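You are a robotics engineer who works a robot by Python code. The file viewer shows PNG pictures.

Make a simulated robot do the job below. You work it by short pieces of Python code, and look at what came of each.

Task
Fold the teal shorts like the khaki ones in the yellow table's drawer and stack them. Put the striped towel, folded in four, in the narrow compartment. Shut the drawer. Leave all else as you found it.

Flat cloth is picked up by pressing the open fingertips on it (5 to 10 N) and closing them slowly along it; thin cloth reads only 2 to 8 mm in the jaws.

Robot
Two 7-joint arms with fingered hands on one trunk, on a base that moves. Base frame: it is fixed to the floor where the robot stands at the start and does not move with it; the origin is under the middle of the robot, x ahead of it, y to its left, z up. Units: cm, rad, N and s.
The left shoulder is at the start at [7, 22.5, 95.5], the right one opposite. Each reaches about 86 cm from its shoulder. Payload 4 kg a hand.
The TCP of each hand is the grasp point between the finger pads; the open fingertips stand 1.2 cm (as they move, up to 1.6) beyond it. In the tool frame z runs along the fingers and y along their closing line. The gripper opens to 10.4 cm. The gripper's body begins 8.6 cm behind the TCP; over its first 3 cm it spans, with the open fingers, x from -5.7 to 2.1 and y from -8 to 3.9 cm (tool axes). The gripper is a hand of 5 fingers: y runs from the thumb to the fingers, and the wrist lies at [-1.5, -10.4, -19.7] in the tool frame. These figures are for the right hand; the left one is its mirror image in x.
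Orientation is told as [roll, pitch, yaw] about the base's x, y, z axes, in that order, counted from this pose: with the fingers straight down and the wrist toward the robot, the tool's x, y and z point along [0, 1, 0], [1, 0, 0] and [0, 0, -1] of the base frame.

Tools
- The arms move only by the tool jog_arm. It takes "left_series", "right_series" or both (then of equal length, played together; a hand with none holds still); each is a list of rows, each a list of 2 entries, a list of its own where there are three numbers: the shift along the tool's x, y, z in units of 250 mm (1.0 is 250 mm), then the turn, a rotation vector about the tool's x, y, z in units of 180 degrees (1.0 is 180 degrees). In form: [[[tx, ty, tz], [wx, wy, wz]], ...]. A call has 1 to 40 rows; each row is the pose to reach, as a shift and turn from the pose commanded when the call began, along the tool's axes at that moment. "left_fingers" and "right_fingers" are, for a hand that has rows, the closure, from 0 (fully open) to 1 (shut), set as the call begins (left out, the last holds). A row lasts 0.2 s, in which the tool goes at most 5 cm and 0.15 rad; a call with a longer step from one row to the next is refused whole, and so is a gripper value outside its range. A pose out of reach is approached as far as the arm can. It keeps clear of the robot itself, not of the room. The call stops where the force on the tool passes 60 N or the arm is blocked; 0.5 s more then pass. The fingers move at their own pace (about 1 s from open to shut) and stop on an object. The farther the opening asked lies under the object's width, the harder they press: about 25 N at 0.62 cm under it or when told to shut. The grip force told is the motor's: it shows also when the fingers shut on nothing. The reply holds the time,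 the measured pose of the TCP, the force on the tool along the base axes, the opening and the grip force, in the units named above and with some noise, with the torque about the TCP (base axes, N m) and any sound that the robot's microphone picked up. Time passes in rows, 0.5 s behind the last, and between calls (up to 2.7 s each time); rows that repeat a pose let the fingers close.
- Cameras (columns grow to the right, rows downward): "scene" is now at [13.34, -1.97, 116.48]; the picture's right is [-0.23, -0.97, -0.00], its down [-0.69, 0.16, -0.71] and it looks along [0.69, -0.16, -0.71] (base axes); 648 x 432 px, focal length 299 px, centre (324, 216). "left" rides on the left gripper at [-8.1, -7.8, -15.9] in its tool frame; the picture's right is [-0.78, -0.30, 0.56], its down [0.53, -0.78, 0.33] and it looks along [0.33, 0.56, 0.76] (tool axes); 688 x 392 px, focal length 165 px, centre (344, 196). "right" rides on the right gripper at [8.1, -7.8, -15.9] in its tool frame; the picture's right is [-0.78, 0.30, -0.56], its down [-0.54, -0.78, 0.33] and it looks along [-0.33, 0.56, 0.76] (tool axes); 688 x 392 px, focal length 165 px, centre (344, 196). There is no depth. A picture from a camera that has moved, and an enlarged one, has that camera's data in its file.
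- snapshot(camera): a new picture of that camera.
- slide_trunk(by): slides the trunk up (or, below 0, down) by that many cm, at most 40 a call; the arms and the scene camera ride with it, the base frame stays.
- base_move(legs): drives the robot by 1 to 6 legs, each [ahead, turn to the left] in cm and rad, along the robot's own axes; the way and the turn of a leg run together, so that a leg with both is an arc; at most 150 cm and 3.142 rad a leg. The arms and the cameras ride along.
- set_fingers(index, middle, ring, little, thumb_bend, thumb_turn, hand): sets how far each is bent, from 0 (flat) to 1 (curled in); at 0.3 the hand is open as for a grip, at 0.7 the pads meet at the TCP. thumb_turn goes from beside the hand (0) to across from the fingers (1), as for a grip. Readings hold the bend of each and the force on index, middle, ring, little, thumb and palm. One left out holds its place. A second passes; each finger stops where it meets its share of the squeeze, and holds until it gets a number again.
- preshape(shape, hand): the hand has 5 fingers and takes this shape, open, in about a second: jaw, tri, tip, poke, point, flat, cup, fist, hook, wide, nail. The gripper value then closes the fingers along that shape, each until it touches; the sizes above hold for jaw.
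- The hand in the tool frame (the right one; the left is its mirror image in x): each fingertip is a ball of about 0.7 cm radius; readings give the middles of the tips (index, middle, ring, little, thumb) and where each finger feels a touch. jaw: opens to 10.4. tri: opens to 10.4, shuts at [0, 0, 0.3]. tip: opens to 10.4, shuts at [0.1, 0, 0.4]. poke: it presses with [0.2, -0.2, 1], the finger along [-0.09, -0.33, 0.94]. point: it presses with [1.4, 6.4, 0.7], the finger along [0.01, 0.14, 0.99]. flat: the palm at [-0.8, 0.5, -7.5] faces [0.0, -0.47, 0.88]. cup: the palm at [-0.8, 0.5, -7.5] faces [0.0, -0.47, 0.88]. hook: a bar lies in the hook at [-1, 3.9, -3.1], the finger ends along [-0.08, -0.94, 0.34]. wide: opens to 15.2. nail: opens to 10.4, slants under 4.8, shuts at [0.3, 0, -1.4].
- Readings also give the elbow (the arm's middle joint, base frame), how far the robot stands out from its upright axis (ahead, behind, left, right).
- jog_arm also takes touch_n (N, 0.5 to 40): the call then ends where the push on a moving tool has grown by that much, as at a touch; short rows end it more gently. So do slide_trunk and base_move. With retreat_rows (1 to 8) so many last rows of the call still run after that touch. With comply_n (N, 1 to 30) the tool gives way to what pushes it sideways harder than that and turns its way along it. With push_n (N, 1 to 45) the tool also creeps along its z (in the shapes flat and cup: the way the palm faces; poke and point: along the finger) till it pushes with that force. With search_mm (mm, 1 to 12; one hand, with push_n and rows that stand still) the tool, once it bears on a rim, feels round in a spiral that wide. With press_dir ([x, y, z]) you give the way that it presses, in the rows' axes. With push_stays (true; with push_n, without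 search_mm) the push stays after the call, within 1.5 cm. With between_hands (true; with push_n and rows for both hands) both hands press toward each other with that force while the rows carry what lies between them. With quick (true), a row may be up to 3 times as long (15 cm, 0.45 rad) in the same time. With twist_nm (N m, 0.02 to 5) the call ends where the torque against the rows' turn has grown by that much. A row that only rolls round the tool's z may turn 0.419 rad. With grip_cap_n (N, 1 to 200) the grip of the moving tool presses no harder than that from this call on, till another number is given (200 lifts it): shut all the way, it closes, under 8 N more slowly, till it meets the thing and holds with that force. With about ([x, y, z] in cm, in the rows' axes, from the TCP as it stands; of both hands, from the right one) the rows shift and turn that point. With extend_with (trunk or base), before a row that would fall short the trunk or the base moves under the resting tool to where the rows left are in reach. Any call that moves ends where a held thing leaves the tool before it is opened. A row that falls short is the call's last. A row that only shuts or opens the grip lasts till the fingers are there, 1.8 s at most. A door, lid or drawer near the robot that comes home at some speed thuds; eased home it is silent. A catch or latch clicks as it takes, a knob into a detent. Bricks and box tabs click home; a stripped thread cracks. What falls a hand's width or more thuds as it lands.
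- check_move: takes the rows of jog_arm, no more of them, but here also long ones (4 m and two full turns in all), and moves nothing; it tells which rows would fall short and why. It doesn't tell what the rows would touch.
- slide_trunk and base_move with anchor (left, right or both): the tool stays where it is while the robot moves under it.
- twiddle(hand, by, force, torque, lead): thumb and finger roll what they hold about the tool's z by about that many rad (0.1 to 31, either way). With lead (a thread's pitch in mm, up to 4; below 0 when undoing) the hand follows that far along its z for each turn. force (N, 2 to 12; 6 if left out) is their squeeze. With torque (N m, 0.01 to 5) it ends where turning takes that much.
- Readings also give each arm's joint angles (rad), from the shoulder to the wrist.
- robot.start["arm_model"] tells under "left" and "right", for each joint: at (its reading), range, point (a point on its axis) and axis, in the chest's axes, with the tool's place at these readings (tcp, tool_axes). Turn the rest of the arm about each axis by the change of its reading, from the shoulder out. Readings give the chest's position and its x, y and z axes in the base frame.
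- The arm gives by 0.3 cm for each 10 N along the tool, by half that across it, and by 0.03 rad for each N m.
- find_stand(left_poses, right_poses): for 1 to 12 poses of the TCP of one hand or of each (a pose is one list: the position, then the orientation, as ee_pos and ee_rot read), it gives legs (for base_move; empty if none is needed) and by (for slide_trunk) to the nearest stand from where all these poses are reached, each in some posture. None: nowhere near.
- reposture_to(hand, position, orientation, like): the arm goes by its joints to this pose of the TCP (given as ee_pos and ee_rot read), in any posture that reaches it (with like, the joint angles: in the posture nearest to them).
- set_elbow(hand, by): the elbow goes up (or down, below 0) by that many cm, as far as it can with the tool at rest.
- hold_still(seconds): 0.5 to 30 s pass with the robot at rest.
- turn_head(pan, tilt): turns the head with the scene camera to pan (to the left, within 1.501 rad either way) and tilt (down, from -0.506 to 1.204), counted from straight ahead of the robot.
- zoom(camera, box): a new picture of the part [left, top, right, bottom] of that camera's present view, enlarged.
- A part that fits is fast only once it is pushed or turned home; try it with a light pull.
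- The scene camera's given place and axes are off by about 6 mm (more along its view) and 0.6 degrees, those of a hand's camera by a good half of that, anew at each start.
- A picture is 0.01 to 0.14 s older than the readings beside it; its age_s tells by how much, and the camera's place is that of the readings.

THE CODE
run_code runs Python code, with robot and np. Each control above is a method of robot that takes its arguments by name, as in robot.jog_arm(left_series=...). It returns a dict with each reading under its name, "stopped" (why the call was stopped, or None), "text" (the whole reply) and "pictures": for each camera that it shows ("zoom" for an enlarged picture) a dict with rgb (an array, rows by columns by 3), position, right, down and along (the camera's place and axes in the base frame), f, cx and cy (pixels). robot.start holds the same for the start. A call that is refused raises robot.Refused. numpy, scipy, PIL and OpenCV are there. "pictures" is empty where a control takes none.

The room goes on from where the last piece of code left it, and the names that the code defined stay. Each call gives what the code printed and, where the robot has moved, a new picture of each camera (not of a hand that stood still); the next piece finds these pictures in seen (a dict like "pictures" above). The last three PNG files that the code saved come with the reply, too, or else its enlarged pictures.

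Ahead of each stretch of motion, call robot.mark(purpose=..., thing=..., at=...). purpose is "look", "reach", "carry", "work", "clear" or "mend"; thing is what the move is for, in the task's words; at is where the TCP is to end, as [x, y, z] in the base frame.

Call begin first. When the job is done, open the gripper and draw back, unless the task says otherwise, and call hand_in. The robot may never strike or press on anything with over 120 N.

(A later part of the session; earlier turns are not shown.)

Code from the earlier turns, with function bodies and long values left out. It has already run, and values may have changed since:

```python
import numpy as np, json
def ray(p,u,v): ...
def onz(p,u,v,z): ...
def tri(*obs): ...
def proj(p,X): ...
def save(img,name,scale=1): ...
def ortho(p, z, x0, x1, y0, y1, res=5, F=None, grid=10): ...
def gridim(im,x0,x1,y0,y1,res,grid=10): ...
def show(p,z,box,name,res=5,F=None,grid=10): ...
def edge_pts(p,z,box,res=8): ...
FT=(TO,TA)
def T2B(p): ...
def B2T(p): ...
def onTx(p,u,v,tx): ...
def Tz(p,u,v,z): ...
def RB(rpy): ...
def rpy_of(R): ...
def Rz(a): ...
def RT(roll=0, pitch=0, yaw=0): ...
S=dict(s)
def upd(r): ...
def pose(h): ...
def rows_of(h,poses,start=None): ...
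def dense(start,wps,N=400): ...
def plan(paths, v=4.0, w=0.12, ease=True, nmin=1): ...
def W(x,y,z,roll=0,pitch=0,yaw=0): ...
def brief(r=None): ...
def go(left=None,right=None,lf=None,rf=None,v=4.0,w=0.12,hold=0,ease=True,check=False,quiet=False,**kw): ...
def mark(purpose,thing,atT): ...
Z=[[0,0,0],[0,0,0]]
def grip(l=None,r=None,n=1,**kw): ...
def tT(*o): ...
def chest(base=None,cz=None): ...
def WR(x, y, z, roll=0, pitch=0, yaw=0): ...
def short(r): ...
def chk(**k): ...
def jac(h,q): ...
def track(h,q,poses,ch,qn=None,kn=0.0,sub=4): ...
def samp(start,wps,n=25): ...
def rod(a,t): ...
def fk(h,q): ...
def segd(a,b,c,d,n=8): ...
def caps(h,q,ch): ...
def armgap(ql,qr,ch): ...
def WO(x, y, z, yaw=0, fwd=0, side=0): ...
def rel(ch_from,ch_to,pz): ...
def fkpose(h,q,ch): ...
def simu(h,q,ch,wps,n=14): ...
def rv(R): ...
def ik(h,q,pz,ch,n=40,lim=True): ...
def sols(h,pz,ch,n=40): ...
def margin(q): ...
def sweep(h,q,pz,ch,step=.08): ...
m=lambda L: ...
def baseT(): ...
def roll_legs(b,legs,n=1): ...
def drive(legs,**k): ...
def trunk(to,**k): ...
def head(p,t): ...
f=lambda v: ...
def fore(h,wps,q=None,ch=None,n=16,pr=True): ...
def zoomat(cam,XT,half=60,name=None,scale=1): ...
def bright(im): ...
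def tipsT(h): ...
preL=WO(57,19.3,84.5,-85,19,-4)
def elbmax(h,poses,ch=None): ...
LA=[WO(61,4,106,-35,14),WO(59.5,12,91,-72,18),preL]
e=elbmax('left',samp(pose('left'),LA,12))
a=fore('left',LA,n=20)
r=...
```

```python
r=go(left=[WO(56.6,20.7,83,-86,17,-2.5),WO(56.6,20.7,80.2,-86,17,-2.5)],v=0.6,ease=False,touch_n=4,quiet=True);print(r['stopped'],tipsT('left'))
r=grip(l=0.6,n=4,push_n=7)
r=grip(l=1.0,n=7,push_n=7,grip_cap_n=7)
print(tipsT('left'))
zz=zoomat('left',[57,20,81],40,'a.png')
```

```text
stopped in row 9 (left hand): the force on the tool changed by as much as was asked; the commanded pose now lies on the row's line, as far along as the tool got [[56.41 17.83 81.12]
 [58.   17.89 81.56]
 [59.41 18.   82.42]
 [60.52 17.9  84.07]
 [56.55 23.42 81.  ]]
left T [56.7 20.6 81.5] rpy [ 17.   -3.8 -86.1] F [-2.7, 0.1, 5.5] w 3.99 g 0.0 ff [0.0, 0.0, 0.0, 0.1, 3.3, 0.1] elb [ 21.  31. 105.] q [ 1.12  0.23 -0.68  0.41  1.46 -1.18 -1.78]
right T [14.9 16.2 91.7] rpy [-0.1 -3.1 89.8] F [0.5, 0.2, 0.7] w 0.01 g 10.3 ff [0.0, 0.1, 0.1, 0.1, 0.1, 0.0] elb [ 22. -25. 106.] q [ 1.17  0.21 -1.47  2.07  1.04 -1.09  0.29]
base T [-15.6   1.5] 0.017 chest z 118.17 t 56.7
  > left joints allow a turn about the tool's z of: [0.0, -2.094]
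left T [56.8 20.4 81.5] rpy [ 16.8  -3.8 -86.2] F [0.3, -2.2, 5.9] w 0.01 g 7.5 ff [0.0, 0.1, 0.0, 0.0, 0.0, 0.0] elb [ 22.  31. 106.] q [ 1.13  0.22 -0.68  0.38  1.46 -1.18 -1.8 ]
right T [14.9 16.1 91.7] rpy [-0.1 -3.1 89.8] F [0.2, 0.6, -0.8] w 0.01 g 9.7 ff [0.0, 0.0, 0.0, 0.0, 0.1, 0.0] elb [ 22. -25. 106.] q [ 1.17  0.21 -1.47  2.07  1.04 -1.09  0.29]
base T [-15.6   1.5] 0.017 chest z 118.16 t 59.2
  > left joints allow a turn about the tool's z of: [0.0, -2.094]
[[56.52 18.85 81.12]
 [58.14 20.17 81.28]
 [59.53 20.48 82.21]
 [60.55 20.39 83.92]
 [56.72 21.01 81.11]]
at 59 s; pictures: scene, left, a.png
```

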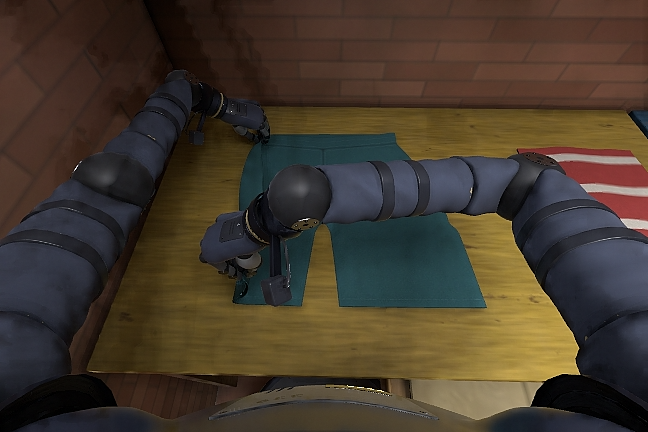

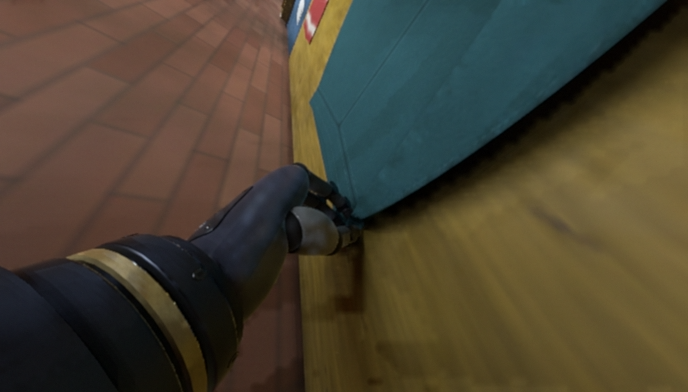

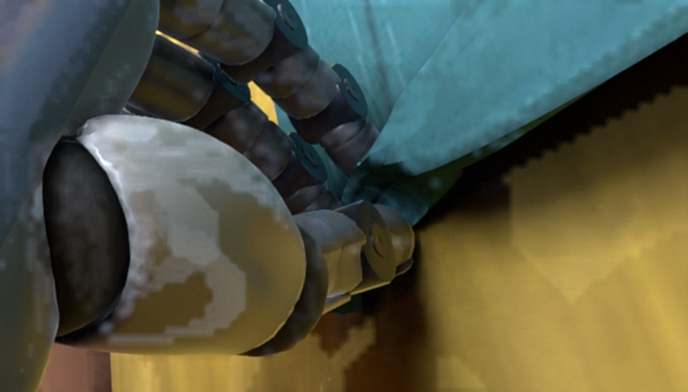

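```python
L1=[WO(56.7,17,85.5,-86,19,-1),WO(56.7,4,92,-82,28,0)]
R1=[WO(15,11,94,90,0,5),WO(15,0,96.5,90,0,14)]
L2=[WO(56.7,-7,89,-78,35,3),WO(56.7,-14,84.5,-74,38,5)]
R2=[WO(15,-14,91,90,0,27),WO(15,-25.5,84.5,90,0,36)]
r=go(left=L1+L2,right=R1+R2,check=True)
a=fore('left',L1+L2);b=fore('right',R1+R2);print(elbmax('left',samp(pose('left'),L1+L2,12)).T)
mark('work','teal shorts',[15,-26,83])
r=go(left=L1,right=R1,v=2.2,grip_cap_n=10)
```

```text
13 rows: every row is in reach
left fingertips at the last pose, as now bent (base frame): [[110.6, 6.6, 83.4], [111.6, 8.3, 84.1], [112.3, 8.9, 85.5], [112.6, 9.0, 87.4], [110.2, 8.6, 83.4]]
right fingertips at the last pose, as now bent (base frame): [[71.1, -11.6, 84.3], [72.7, -11.1, 84.2], [74.3, -11.0, 84.6], [76.0, -11.3, 85.7], [71.9, -12.8, 83.3]]
left err 0.0 marg 0.14 q end [ 1.05 -0.26 -0.99  0.61  0.69 -0.55 -0.82] elb zmin 102.9 ymax 32.7
    [[20, 33, 104], [20, 31, 104], [21, 28, 104], [21, 23, 103], [20, 17, 103], [19, 15, 103]]
right err 0.0 marg 0.01 q end [ 0.14  1.5  -0.88  1.84  2.85 -1.05 -2.2 ] elb zmin 106.1 ymax -28.2
    [[20, -35, 107], [12, -45, 109], [2, -52, 112], [-4, -54, 115], [-5, -54, 116], [-6, -54, 115]]
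[[ 34.9  35.7  35.9  35.5  34.5  33.1  31.1  28.7  26.   23.1  19.8  15.9]
 [102.4 101.3 100.5 100.1  99.9  99.7  99.4  99.2  99.1  99.5 100.1 101.5]
 [ 62.1  60.8  59.5  58.6  57.9  57.6  57.6  57.9  58.6  59.5  60.8  62.3]]
left T [56.7  4.1 91.5] rpy [ 27.6  -3.4 -82.9] F [-0.1, -0.6, -1.0] w 0.01 g 4.6 ff [0.1, 0.0, 0.0, 0.0, 0.0, 0.1] elb [ 20.  29. 104.] q [ 1.08  0.19 -0.83  1.03  1.14 -1.   -1.11]
right T [15.   0.  96.6] rpy [  0.2 -13.8  90.1] F [0.2, 0.6, -0.1] w 0.01 g 9.8 ff [0.0, 0.1, 0.0, 0.0, 0.0, 0.0] elb [ 12. -45. 109.] q [ 1.1   0.9  -1.28  2.44  1.4  -0.85 -0.1 ]
base T [-15.6   1.5] 0.017 chest z 118.08 t 62.2
  > left joints allow a turn about the tool's z of: [0.698, -1.745]
  > right joints allow a turn about the tool's z of: [0.175, -3.665]
at 62 s; pictures: scene, right, left
```

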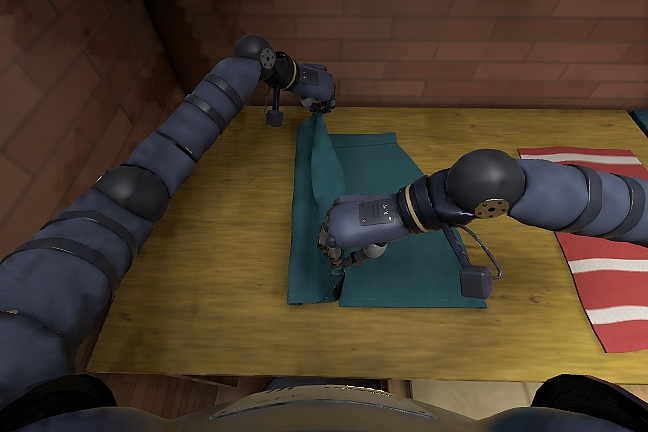

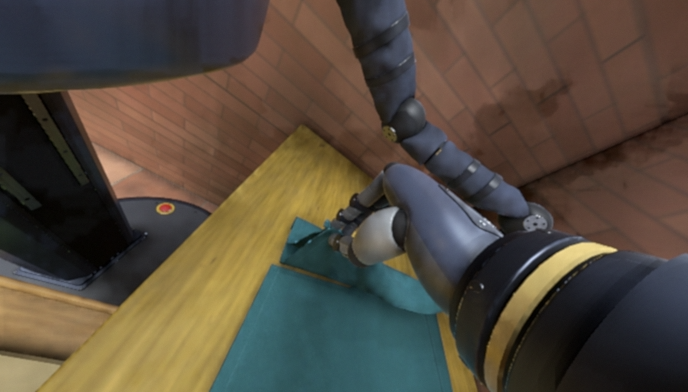

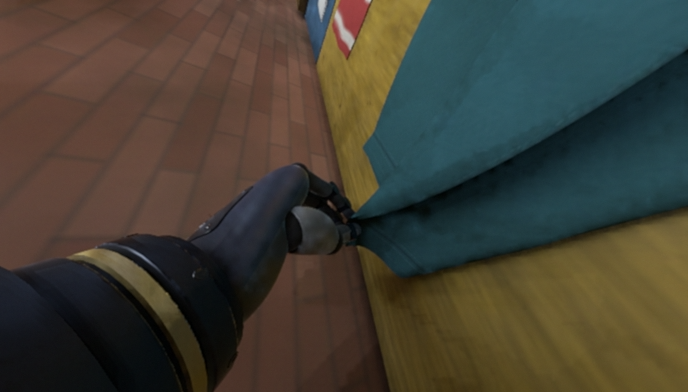

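```python
zz=zoomat('scene',[33,2,86],115,'a.png',1.5)
zr_=zoomat('right',[25,0,84],95,'b.png',1.5)
zl_=zoomat('left',[42,2,86],150,'c.png',1.5)
```

```text
at 63 s; pictures: a.png, b.png, c.png
```

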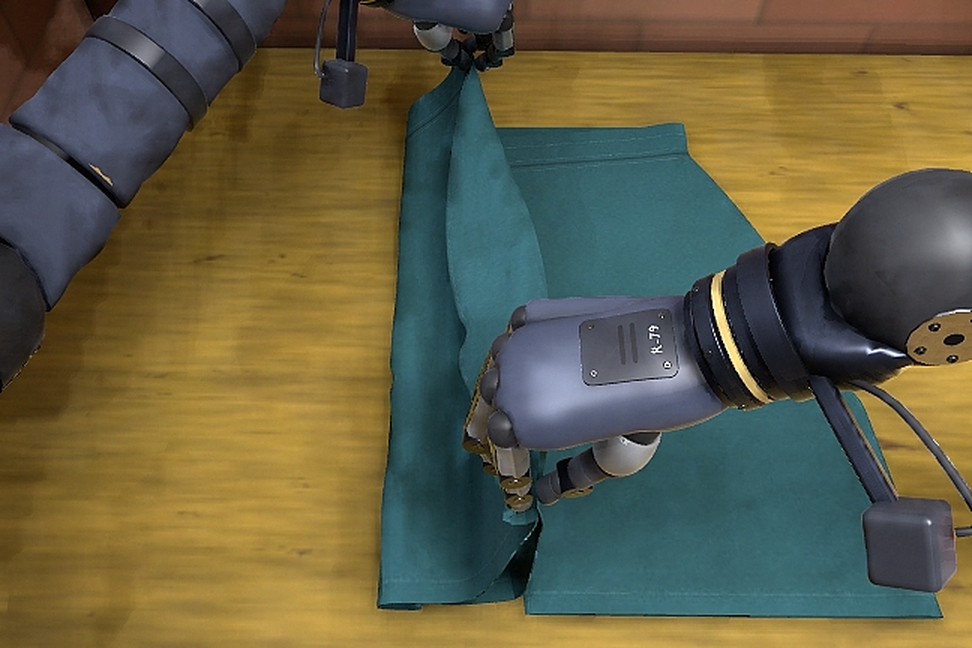

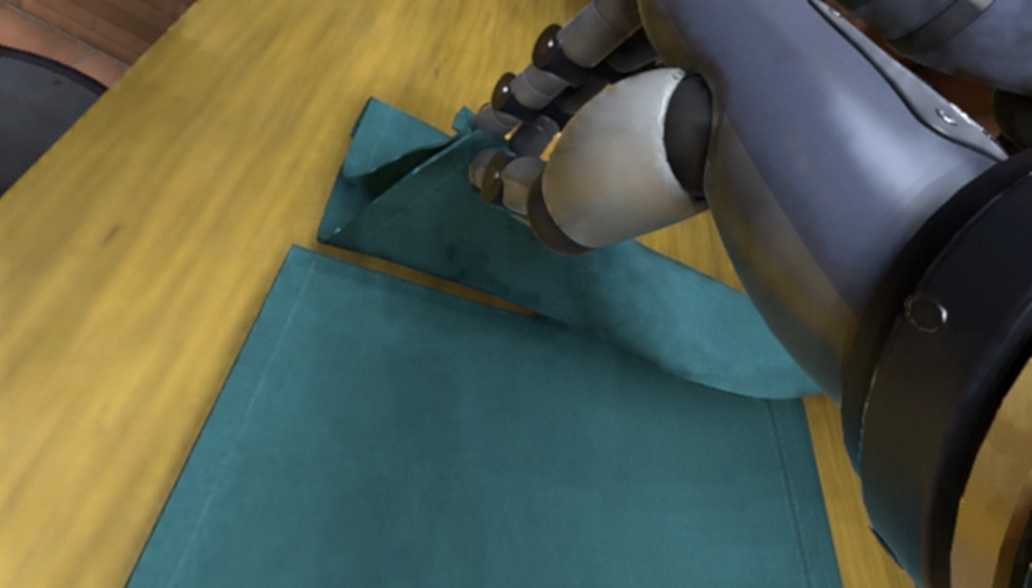

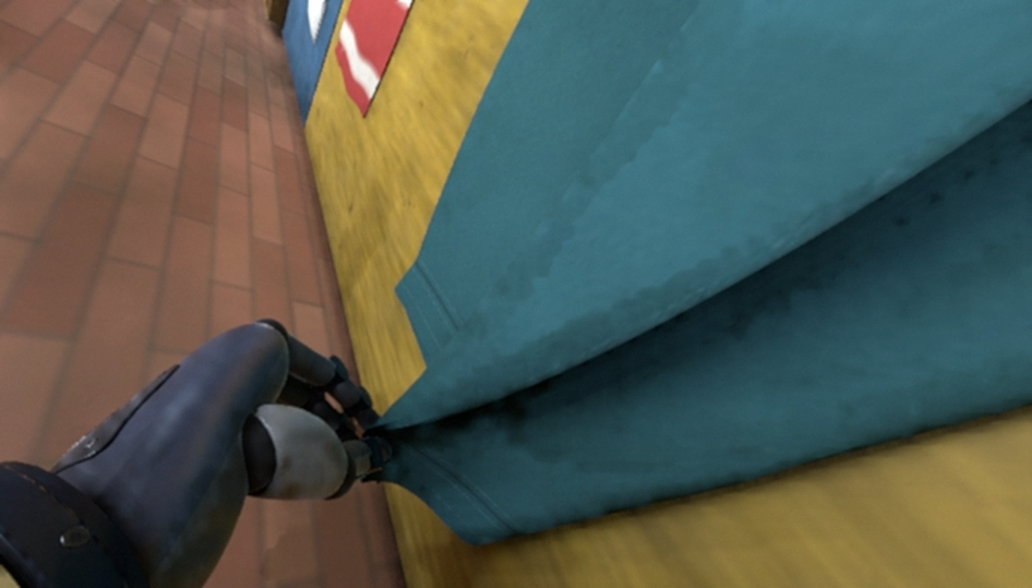

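```python
L2=[WO(56.9,-6,90.5,-78,35,3),WO(56.9,-13.8,85,-74,38,6)]
R2=[WO(14.9,-14,94,90,0,30),WO(14.9,-25.5,85.5,90,0,36)]
r=go(left=L2,right=R2,check=True)
if 'every row' in r['text']:
    r=go(left=L2,right=R2,v=2.2)
    zz=zoomat('scene',[35,-12,82],115,'a.png',1.5)
```

```text
9 rows: every row is in reach
left fingertips at the last pose, as now bent (base frame): [[110.8, 6.8, 84.3], [111.7, 8.4, 85.2], [112.5, 9.0, 86.6], [112.8, 9.0, 88.5], [110.3, 8.5, 84.6]]
right fingertips at the last pose, as now bent (base frame): [[71.0, -11.6, 85.0], [72.6, -11.1, 85.0], [74.2, -11.0, 85.4], [75.9, -11.3, 86.5], [71.8, -12.7, 84.1]]
left T [ 56.9 -13.8  84.9] rpy [ 38.2  -4.3 -77.5] F [-0.3, -0.6, 0.1] w 0.01 g 4.7 ff [0.1, 0.0, 0.0, 0.0, 0.0, 0.0] elb [ 21.  16. 107.] q [ 1.19 -0.21 -1.41  0.6   0.97 -0.46 -0.63]
right T [ 14.9 -25.6  85.3] rpy [ -0.4 -36.3  90.2] F [0.6, 1.1, -0.2] w 0.01 g 9.7 ff [0.0, 0.1, 0.0, 0.1, 0.0, 0.0] elb [ -6. -54. 115.] q [-0.09  1.51 -0.64  1.85  2.86 -1.06 -2.2 ]
base T [-15.6   1.5] 0.017 chest z 118.13 t 66.9
  > left joints allow a turn about the tool's z of: [0.0, 0.0]
  > right joints allow a turn about the tool's z of: [0.0, -1.92]
at 67 s; pictures: scene, right, left, a.png
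```

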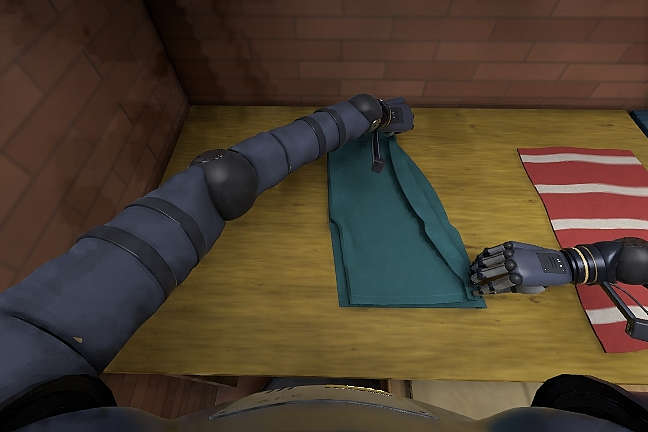

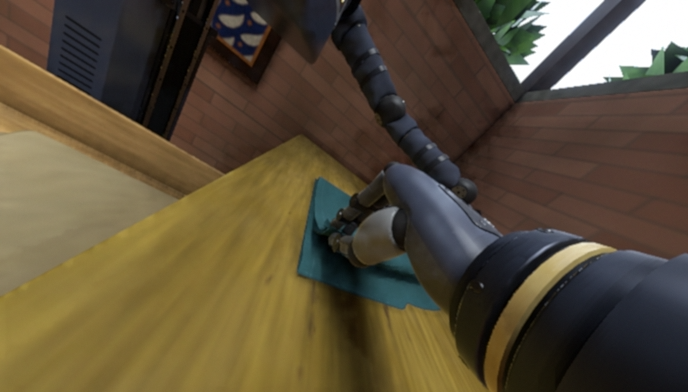

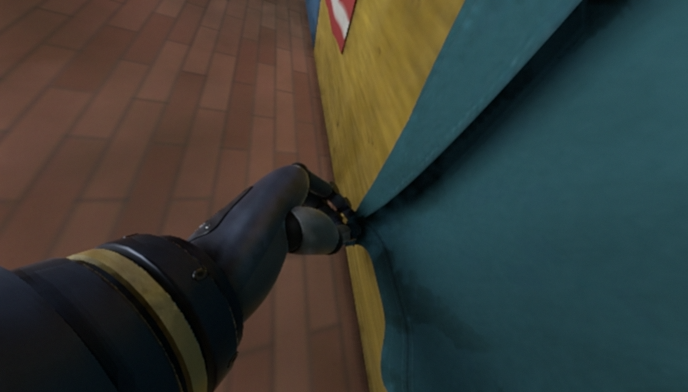

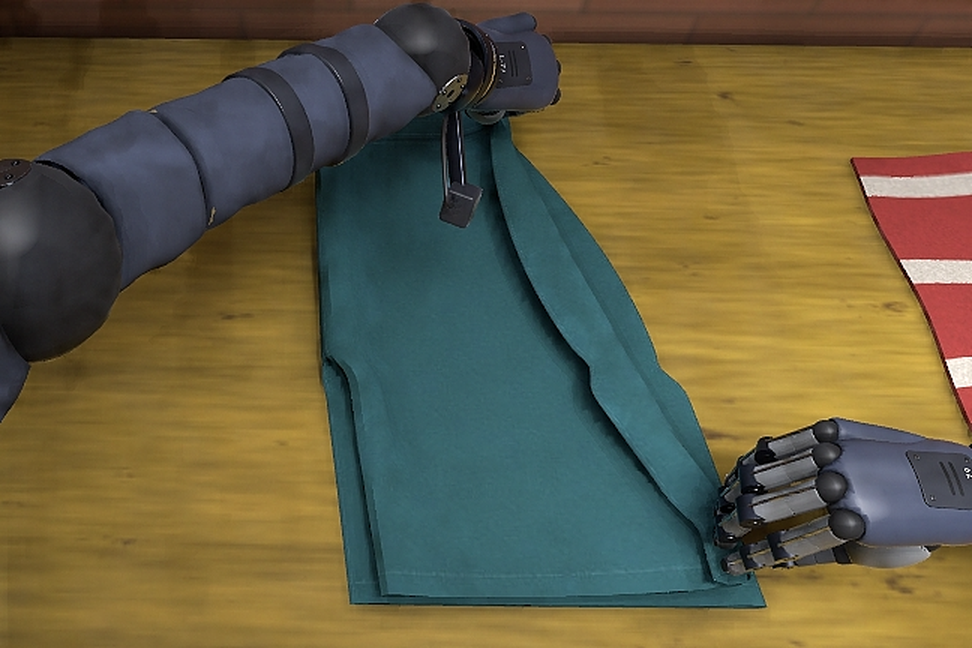

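```python
zz['rgb']=bright(zz['rgb']);show(zz,81.3,(6,66,-36,10),'o1.png',res=14,F=FT,grid=5)
zl_=robot.snapshot(camera='left')['pictures']['left'];zl_['rgb']=bright(zl_['rgb']);show(zl_,81.5,(40,66,-26,8),'o2.png',res=22,F=FT,grid=2)
zr_=zoomat('right',[15,-26,84],45,'b.png',1.2)
```

```text
at 67 s; pictures: o1.png, o2.png, b.png
```

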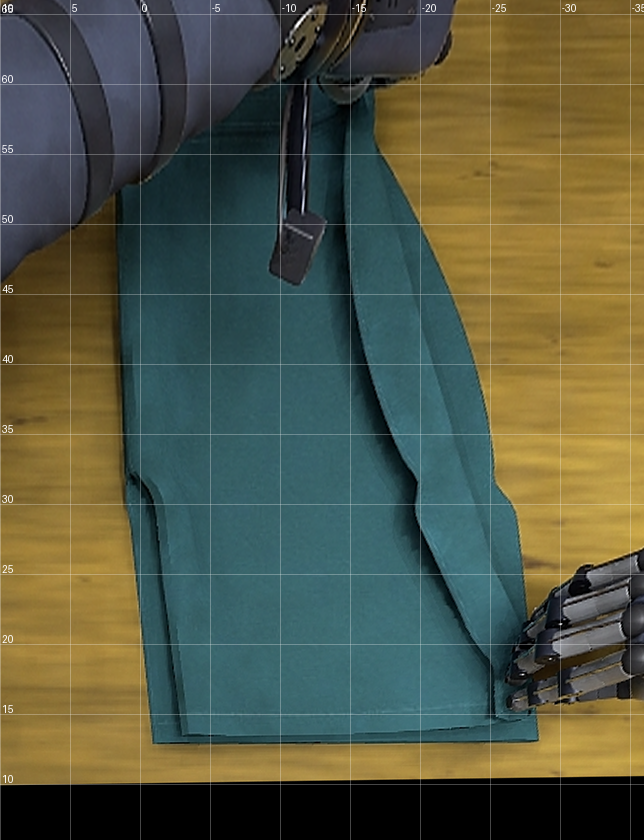

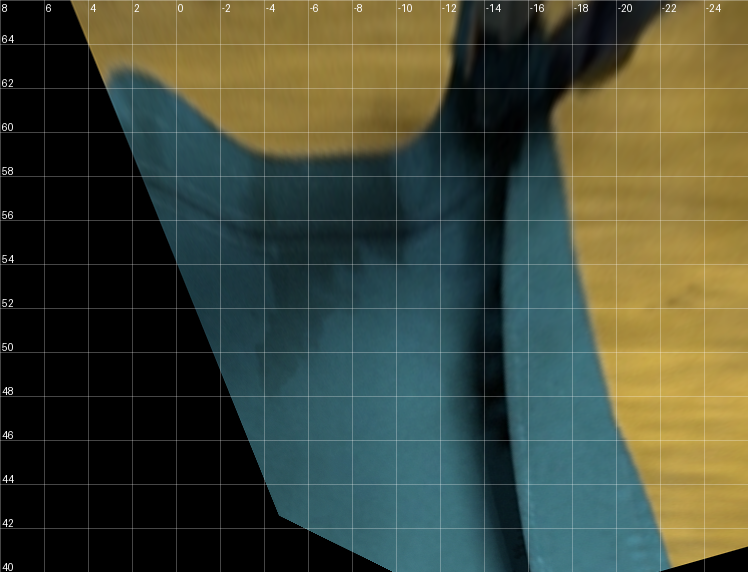

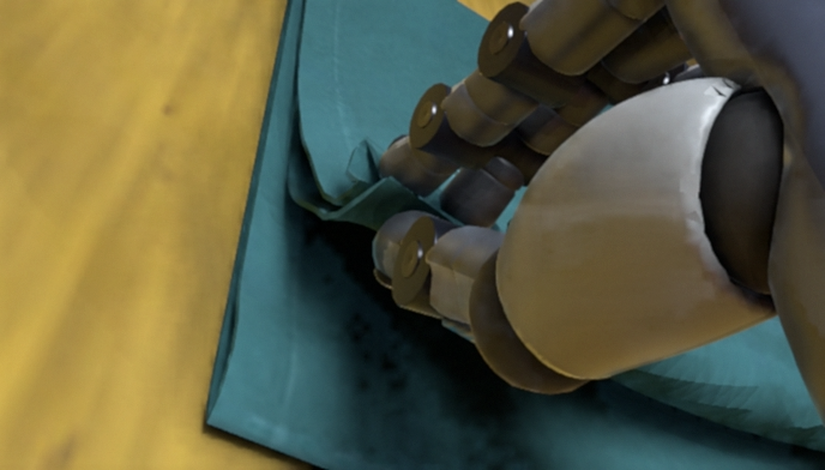

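```python
def release(left=None,right=None,lf=None,rf=None,wait=3,v=3.0,w=.12,**kw):
    paths={h:wp for h,wp in(('left',left),('right',right)) if wp}
    pl=plan(paths,v,w);a={}
    for h,ps in pl.items(): a[h+'_series']=[Z]*wait+rows_of(h,ps)
    if lf is not None:a['left_fingers']=lf
    if rf is not None:a['right_fingers']=rf
    r=upd(robot.jog_arm(**a,**kw));brief(r);return r
LL=[WO(56.5,-14.5,90,-74,36,4),WO(52,-4,98,-70,32,0)]
RR=[WO(15,-29.5,88.5,88,0,33),WO(20,-33,95,70,5,25)]
fore('left',LL);fore('right',RR);print(elbmax('left',samp(pose('left'),LL,8)).T)
r=go(left=LL,right=RR,check=True)
if 'every row' in r['text']:
    mark('clear','teal shorts',[20,-33,95])
    r=release(left=LL,right=RR,lf=0.6,rf=0.6,grip_cap_n=200)
    zz=zoomat('scene',[35,-12,82],115,'a.png',1.5)
```

```text
left err 0.0 marg 0.2 q end [ 1.29  0.28 -1.29  1.4   0.94 -0.8  -0.25] elb zmin 107.1 ymax 31.9
    [[22, 17, 108], [23, 18, 109], [23, 21, 110], [23, 25, 110], [23, 30, 110], [22, 32, 110]]
right err 0.0 marg 0.01 q end [-1.06  1.25  0.88  1.94  2.44 -1.11 -1.39] elb zmin 112.1 ymax -52.7
    [[-9, -54, 114], [-12, -53, 113], [-14, -53, 112], [-15, -53, 112], [-15, -53, 112], [-15, -53, 113]]
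[[ 16.6  17.3  18.4  20.3  22.8  25.8  29.   32.6]
 [101.9 102.3 102.1 101.5 100.5  99.3  98.1  96.8]
 [ 61.7  61.2  60.6  59.4  57.9  56.   53.9  51.6]]
7 rows: every row is in reach
left fingertips at the last pose, as now bent (base frame): [[104.0, 15.3, 97.8], [104.9, 17.0, 98.2], [105.8, 17.9, 99.5], [106.2, 18.2, 101.3], [103.5, 16.9, 97.7]]
right fingertips at the last pose, as now bent (base frame): [[77.4, -17.7, 94.8], [79.1, -17.8, 94.5], [80.7, -18.2, 94.8], [82.3, -18.9, 96.0], [77.7, -19.2, 94.1]]
left T [51.9 -4.2 98.2] rpy [ 30.7 -10.1 -72.7] F [0.4, -0.2, 0.3] w 4.15 g 0.1 ff [0.1, 0.0, 0.0, 0.0, 0.1, 0.0] elb [ 23.  32. 112.] q [ 1.37  0.29 -1.41  1.4   0.98 -0.74 -0.18]
right T [ 19.9 -32.8  95. ] rpy [  4.6 -25.   67.8] F [0.2, 0.2, 0.3] w 4.03 g 0.1 ff [0.1, 0.1, 0.0, 0.0, 0.0, 0.1] elb [-15. -52. 109.] q [-0.79  1.16  0.73  1.95  2.31 -1.2  -1.27]
base T [-15.6   1.5] 0.017 chest z 118.12 t 71.6
  > left joints allow a turn about the tool's z of: [1.396, -2.094]
  > right joints allow a turn about the tool's z of: [1.745, -2.094]
at 72 s; pictures: scene, right, left, a.png
```

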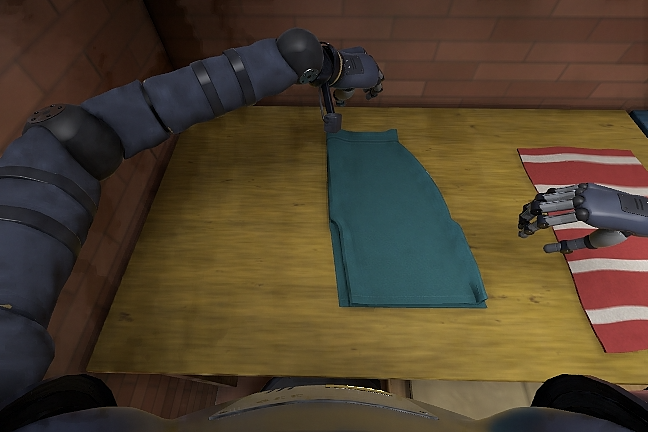

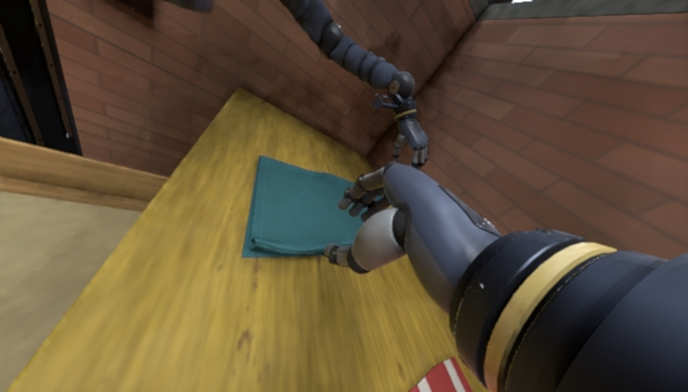

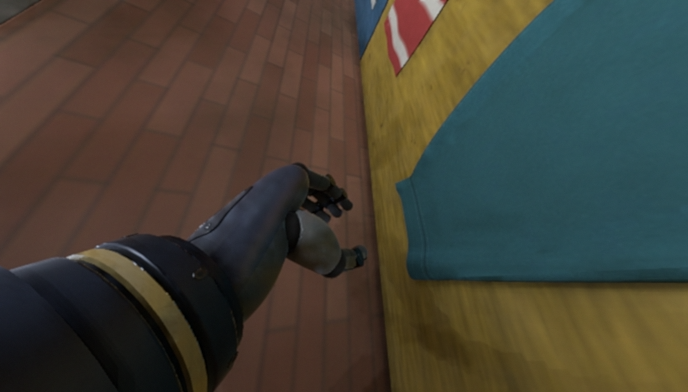

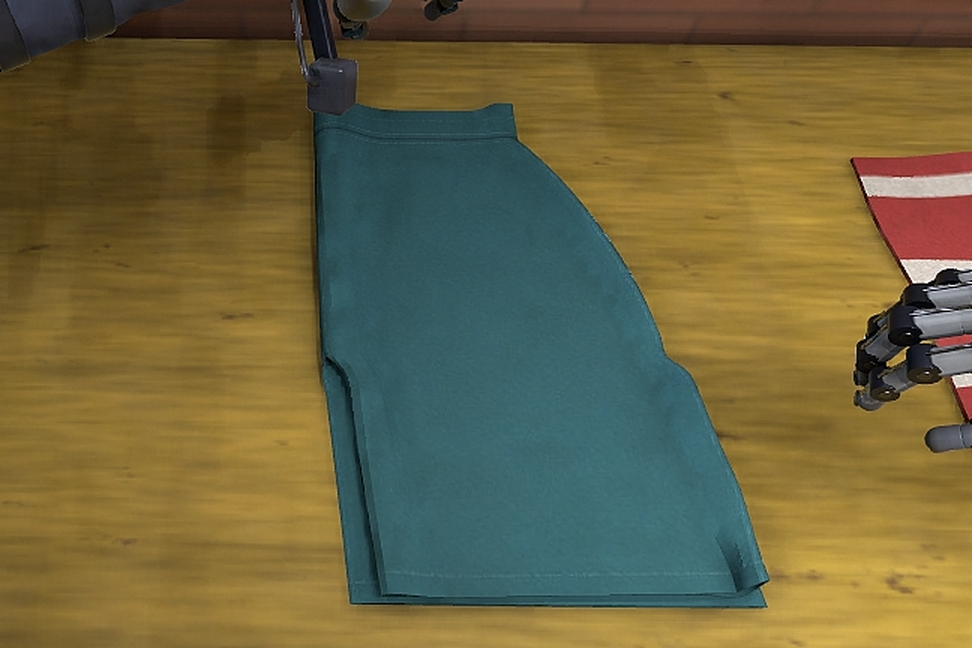

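```python
P2=dict(seen)
zz['rgb']=bright(zz['rgb']);show(zz,81.4,(6,66,-36,10),'o1.png',res=14,F=FT,grid=5)
zr_=zoomat('right',[25,-18,81],75,'b.png',1.4)
zl_=dict(P2['left']);zl_['rgb']=bright(zl_['rgb']);show(zl_,81.4,(30,66,-30,8),'o2.png',res=18,F=FT,grid=2)
```

```text
at 72 s; pictures: o1.png, b.png, o2.png
```

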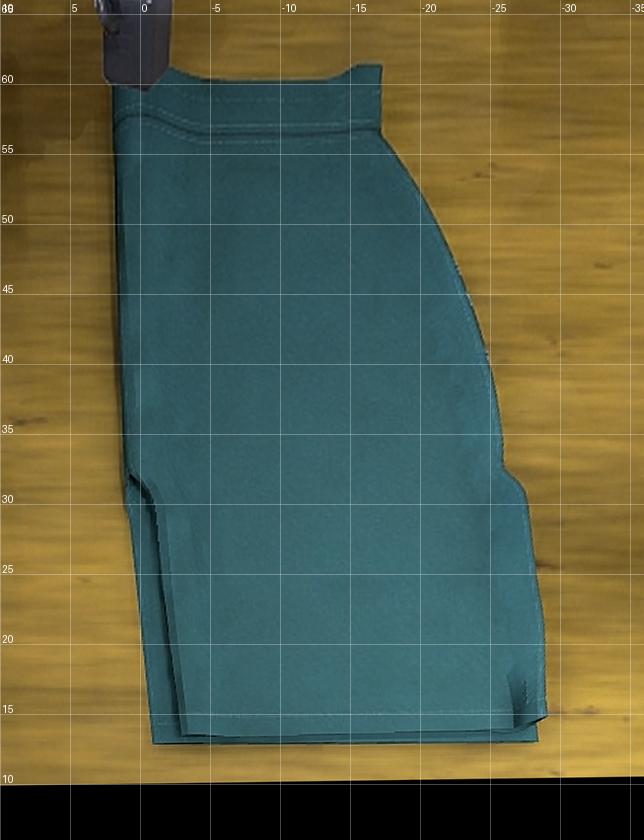

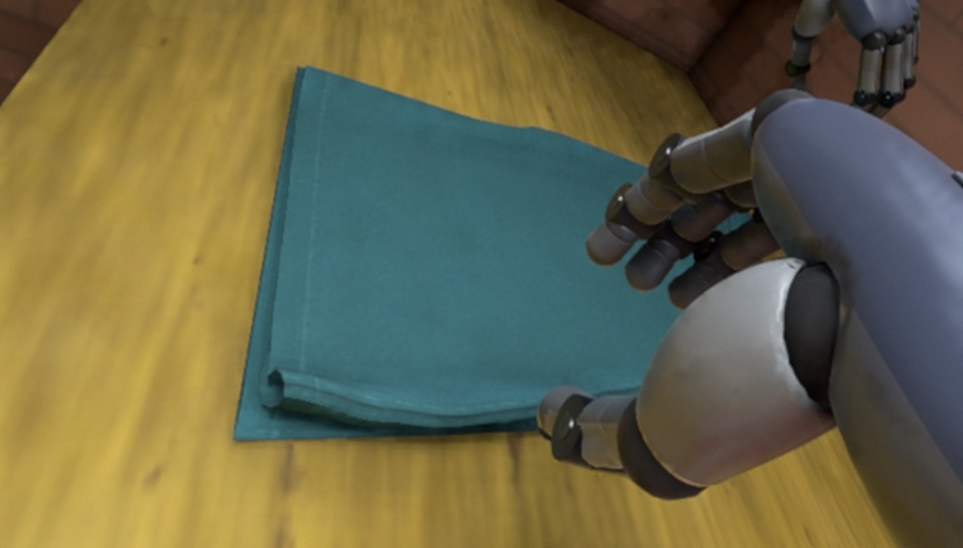

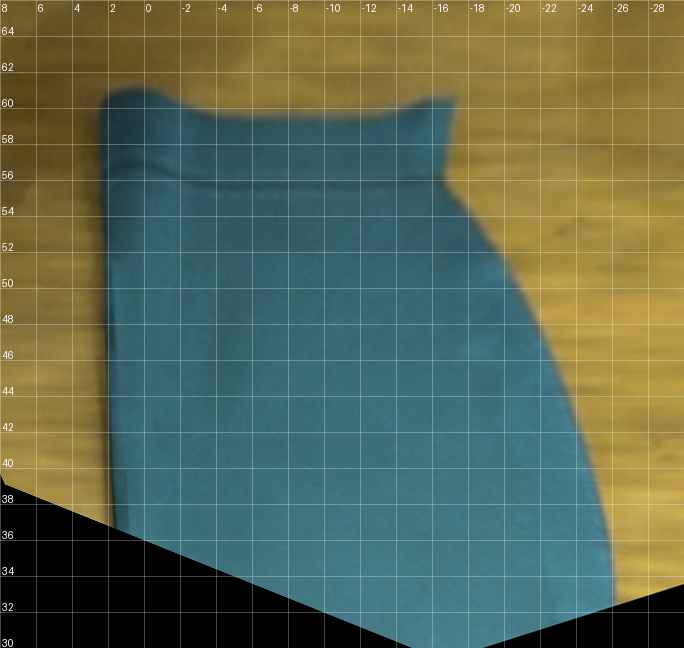

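```python
XF=34.0;YA=-4.4;YC=-22.6
LA=[WO(42,-4,93,-35,12),WO(XF,YA,85,-14,0)];RA=[WO(28,-28,93,38,2,10),WO(XF,YC,85,16,0)]
a=fore('left',LA);b=fore('right',RA)
LB=[WO(XF,YA,81.3,-14,0),WO(XF,YA,111,-14,12)];RB_=[WO(XF,YC,81.3,16,0),WO(XF,YC,111,16,12)]
A=fore('left',LB,q=a[-1][0]);B=fore('right',RB_,q=b[-1][0])
print('gap',armgap(a[-1][0],b[-1][0],chest()),armgap(A[-1][0],B[-1][0],chest()))
r=go(left=LA+LB,right=RA+RB_,check=True)
for base in([-15.6,1.5,-1.3],[-17,8,-1.45]):
    ch=chest(base,118);print(base)
    LC=[WO(-7,-44,103,-104,0,-10),WO(-7,-42,96,-104,0,-10),WO(-7,-18,73,-104,5,-25)]
    RC=[WO(-25.2,-44,103,-74,0,-10),WO(-25.2,-42,96,-74,0,-10),WO(-25.2,-18,73,-74,0,-25)]
    print(B2T(fkpose('left',A[-1][0],ch)[0]).round(0),B2T(fkpose('right',B[-1][0],ch)[0]).round(0))
    C=fore('left',LC,q=A[-1][0],ch=ch,n=24);D=fore('right',RC,q=B[-1][0],ch=ch,n=24)
```

```text
left err 0.0 marg 0.51 q end [ 0.98  0.22 -1.36  1.8   0.42 -1.5   1.17] elb zmin 100.3 ymax 32.7
    [[23, 33, 111], [22, 33, 109], [21, 33, 107], [21, 32, 104], [19, 30, 101], [19, 30, 100]]
right err 0.0 marg 0.05 q end [-1.1   2.25  0.47  2.1   0.49 -0.55  1.61] elb zmin 109.2 ymax -45.8
    [[-14, -53, 111], [-11, -53, 113], [-7, -54, 117], [-1, -53, 120], [9, -49, 124], [12, -46, 126]]
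left err 0.0 marg 0.08 q end [ 1.37  0.1  -1.05  1.95  0.63 -1.92  1.1 ] elb zmin 98.9 ymax 30.2
    [[18, 30, 99], [18, 30, 99], [19, 30, 100], [20, 30, 103], [23, 27, 109], [24, 26, 113]]
right err 0.0 marg 0.01 q end [-0.11  2.55  0.07  2.27  1.28 -0.27  1.22] elb zmin 127.1 ymax -38.8
    [[17, -41, 127], [16, -42, 128], [14, -43, 130], [10, -42, 136], [1, -39, 144], [-3, -39, 145]]
gap 0.5941452492201158 0.5951555481664377
20 rows: every row is in reach
left fingertips at the last pose, as now bent (base frame): [[89.0, 12.2, 111.1], [89.0, 13.9, 111.2], [89.0, 15.6, 111.6], [89.1, 17.0, 113.0], [83.4, 13.1, 110.1]]
right fingertips at the last pose, as now bent (base frame): [[92.1, -3.2, 111.1], [92.8, -4.7, 111.2], [93.5, -6.2, 111.6], [94.2, -7.5, 113.0], [87.4, -6.3, 110.1]]
[-15.6, 1.5, -1.3]
[ -9. -48. 111.] [-26. -52. 111.]
left err 0.0 marg 0.13 q end [ 0.34  0.57 -2.01  2.17 -0.98 -1.55  1.41] elb zmin 90.6 ymax -3.5
    [[24, -25, 106], [26, -22, 101], [26, -18, 98], [27, -13, 94], [27, -7, 92], [26, -3, 91]]
right err 28.8 marg 0.0 q end [-1.12  2.57  0.05  2.5  -0.22 -1.34  2.56] elb zmin 127.8 ymax -21.4
    [[-54, -29, 139], [-53, -37, 130], [-45, -41, 129], [-46, -41, 128], [-46, -41, 128], [-46, -41, 128]]
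[-17, 8, -1.45]
[-18. -41. 111.] [-36. -43. 111.]
left err 0.0 marg 0.13 q end [ 0.23  0.68 -1.72  2.18 -0.93 -1.43  1.39] elb zmin 91.7 ymax 0.2
    [[23, -23, 108], [24, -19, 103], [26, -15, 99], [26, -10, 96], [26, -4, 93], [26, 0, 92]]
right err 23.9 marg 0.0 q end [-1.13  2.56  0.16  2.48 -0.24 -1.29  2.44] elb zmin 128.1 ymax -11.6
    [[-53, -21, 140], [-53, -26, 135], [-52, -30, 129], [-53, -30, 128], [-53, -30, 128], [-53, -30, 128]]
at 72 s; pictures: scene
```

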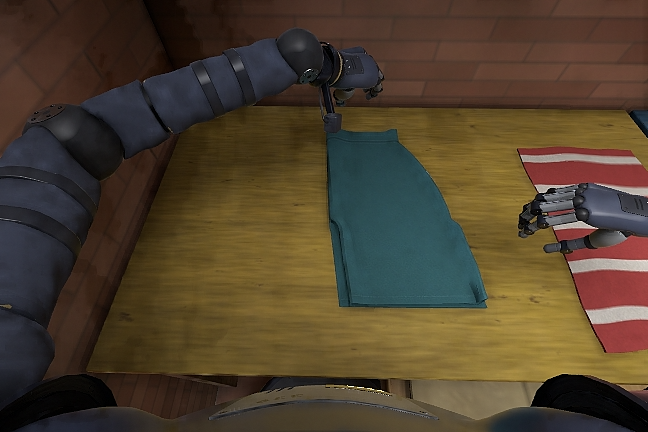

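```python
hovR=WO(XF,YC,89,16,0)
Q=sols('right',hovR,chest(),60)
base=[-15.6,1.5,-1.35]
ch1=chest([-15.6,1.5,0.017],131);ch2=chest(base,131)
LC=[WO(-7,-44,103,-104,0,-5),WO(-7,-42,96,-104,0,-5),WO(-7,-18.5,72.5,-104,5,0)]
RC=[WO(-25.2,-44,103,-74,0,-5),WO(-25.2,-42,96,-74,0,-5),WO(-25.2,-18.5,72.5,-74,0,0)]
for q in Q:
    if np.abs(q-S['right_joint angles']).max()>2.6: continue
    B=fore('right',[WO(XF,YC,81.3,16,0),WO(XF,YC,98,16,8)],q=q,pr=False,n=8)
    D=fore('right',RC,q=B[-1][0],ch=ch2,n=20,pr=False)
    print(q.round(2),'elb',B[2][1].round(0),'err',round(max(x[3] for x in B+D),1),'marg',round(min(margin(x[0]) for x in B+D),2),'end',D[-1][0].round(1),D[-1][1].round(0))
A=fore('left',[WO(XF,YA,81.3,-14,0),WO(XF,YA,98,-14,8)],q=a[-1][0]);C=fore('left',LC,q=A[-1][0],ch=ch2,n=24)
print(S['right_joint angles'])
```

```text
[ 1.53  1.2  -1.85  2.15  0.84 -0.87  0.97] elb [  8. -50. 114.] err 0.0 marg 0.05 end [ 0.5  0.6 -2.2  1.9 -0.5 -1.5  2.1] [-51. -26. 106.]
[ 0.23  0.38 -0.    2.15  0.51 -1.68  0.02] elb [ -3. -32.  87.] err 0.0 marg 0.05 end [-0.9  0.1 -0.3  1.9 -0.6 -0.5  0.6] [-45.  13. 109.]
[ 0.74  1.14 -0.93  2.15  0.83 -1.11  0.71] elb [  3. -49. 105.] err 0.0 marg 0.05 end [-0.1  0.8 -1.5  1.9 -0.7 -1.2  1.7] [-57. -13. 106.]
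[ 0.25  0.6  -0.15  2.15  0.63 -1.55  0.21] elb [ -3. -38.  90.] err 0.0 marg 0.05 end [-0.8  0.3 -0.5  1.9 -0.8 -0.7  1. ] [-51.   8. 108.]
[ 0.27  0.02  0.21  2.15  0.25 -1.82 -0.35] elb [ -2. -21.  86.] err 0.0 marg 0.03 end [-0.9 -0.1 -0.1  1.9 -0.2 -0.4 -0. ] [-37.  15. 110.]
[ 0.41  0.95 -0.49  2.15  0.77 -1.3   0.51] elb [ -0. -46.  98.] err 0.0 marg 0.05 end [-0.4  0.7 -1.   1.9 -0.8 -1.   1.5] [-57.  -4. 106.]
[ 0.44 -0.4   0.53  2.15 -0.11 -1.86 -0.84] elb [ 2. -9. 89.] err 4.6 marg 0.0 end [-0.9 -0.3  0.   1.9  0.1 -0.4 -0.5] [-32.  16. 111.]
[ 1.3   1.21 -1.59  2.15  0.85 -0.93  0.89] elb [  6. -50. 112.] err 0.0 marg 0.05 end [ 0.4  0.7 -2.   1.9 -0.6 -1.4  2. ] [-54. -23. 106.]
[ 0.98  1.19 -1.22  2.15  0.84 -1.03  0.8 ] elb [  5. -50. 108.] err 0.0 marg 0.05 end [ 0.1  0.8 -1.7  1.9 -0.7 -1.3  1.8] [-56. -18. 106.]
left err 0.0 marg 0.27 q end [ 1.16  0.18 -1.24  1.97  0.48 -1.74  1.16] elb zmin 98.9 ymax 30.1
    [[18, 30, 99], [18, 30, 99], [18, 30, 100], [19, 30, 101], [21, 29, 104], [22, 29, 105]]
left err 0.0 marg 0.32 q end [ 0.31  0.53 -1.77  1.86 -0.45 -1.22  1.41] elb zmin 102.8 ymax -5.4
    [[26, -23, 115], [26, -20, 111], [26, -17, 108], [26, -13, 106], [25, -9, 104], [24, -5, 103]]
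[-0.791, 1.161, 0.728, 1.95, 2.309, -1.204, -1.272]
at 72 s; pictures: none, as the robot has not moved
```

```python
def repost(h,pz,like):
    r=upd(robot.reposture_to(hand=h,position=[float(x) for x in pz[0]],orientation=[float(x) for x in rpy_of(pz[1])],like=[float(x) for x in like]));brief(r);return r
def jpath(h,q1,n=8):
    q0=np.array(S[h+'_joint angles']);ch=chest()
    for u in np.linspace(0,1,n+1)[1:]:
        c=caps(h,q0+u*(q1-q0),ch);print('  tcp',c[3][1].round(0),'wrist',c[1][1].round(0),'elb',c[0][1].round(0))
qg,ok=ik('right',[0.5,1.05,-0.65,2.15,0.8,-1.22,0.6],hovR,chest());print(qg.round(2),ok);jpath('right',qg)
mark('reach','teal shorts',[XF,YC,81.3])
r=repost('right',hovR,qg)
LA=[WO(42,-3,93,-38,12),WO(XF,YA,85,-15,0)];RA=[WO(XF,YC,85,17,0)]
r=go(left=LA,right=RA,check=True)
if 'every row' in r['text']:
    r=go(left=LA,right=RA,lf=0.42,rf=0.42)
    print(tipsT('left'),tipsT('right'))
```

```text
[ 0.52  1.04 -0.64  2.15  0.8  -1.22  0.6 ] True
  tcp [ 20. -32.  92.] wrist [ 17. -48. 107.] elb [-13. -51. 107.]
  tcp [ 21. -30.  90.] wrist [ 19. -45. 106.] elb [-12. -51. 105.]
  tcp [ 22. -29.  88.] wrist [ 20. -42. 106.] elb [-10. -51. 104.]
  tcp [ 23. -28.  87.] wrist [ 21. -39. 106.] elb [ -7. -50. 103.]
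  tcp [ 25. -27.  86.] wrist [ 23. -36. 106.] elb [ -5. -50. 103.]
  tcp [ 28. -25.  86.] wrist [ 24. -33. 107.] elb [ -2. -50. 102.]
  tcp [ 31. -24.  87.] wrist [ 24. -30. 108.] elb [  0. -49. 103.]
  tcp [ 34. -23.  89.] wrist [ 24. -27. 109.] elb [  3. -49. 104.]
left T [51.9 -4.2 98.2] rpy [ 30.7 -10.  -72.7] F [0.3, -0.1, -0.5] w 4.15 g 0.0 ff [0.1, 0.0, 0.0, 0.0, 0.0, 0.1] elb [ 23.  32. 112.] q [ 1.37  0.29 -1.41  1.39  0.98 -0.74 -0.18]
right T [ 34.1 -22.4  89.1] rpy [ 0.2 -0.2 16.1] F [0.2, 0.6, 0.3] w 4.03 g 0.0 ff [0.0, 0.0, 0.1, 0.0, 0.0, 0.0] elb [  3. -48. 103.] q [ 0.51  1.03 -0.63  2.14  0.8  -1.22  0.58]
base T [-15.6   1.5] 0.017 chest z 118.3 t 74.7
11 rows: every row is in reach
left fingertips at the last pose, as now bent (base frame): [[88.9, 12.1, 84.6], [89.0, 13.8, 84.6], [89.1, 15.5, 84.9], [89.5, 17.0, 86.2], [83.2, 13.1, 84.7]]
right fingertips at the last pose, as now bent (base frame): [[91.8, -3.4, 84.5], [92.6, -4.9, 84.5], [93.4, -6.4, 84.8], [94.4, -7.5, 86.1], [87.1, -6.6, 84.6]]
left T [34.  -4.2 85.1] rpy [ -0.1   0.1 -15. ] F [-0.7, 0.1, -0.4] w 5.96 g 0.0 ff [0.0, 0.0, 0.1, 0.0, 0.0, 0.1] elb [ 19.  30. 101.] q [ 0.98  0.23 -1.36  1.79  0.43 -1.48  1.16]
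right T [ 34.  -22.8  84.7] rpy [-0.3  0.2 16.7] F [-0.3, 0.0, 0.3] w 6.07 g 0.0 ff [0.0, 0.0, 0.1, 0.1, 0.0, 0.0] elb [  1. -48. 102.] q [ 0.43  1.02 -0.66  2.09  0.72 -1.12  0.57]
base T [-15.6   1.5] 0.017 chest z 118.35 t 77.3
  > left joints allow a turn about the tool's z of: [3.142, -2.094]
  > right joints allow a turn about the tool's z of: [1.222, -3.491]
[[37.36 -5.75 84.7 ]
 [37.84 -4.16 84.7 ]
 [38.39 -2.53 85.  ]
 [38.87 -1.08 86.34]
 [30.36 -3.22 84.8 ]] [[ 37.32 -21.13  84.39]
 [ 37.84 -22.74  84.36]
 [ 38.29 -24.43  84.63]
 [ 39.03 -25.78  85.92]
 [ 30.18 -23.88  84.46]]
at 77 s; pictures: scene, right, left
```

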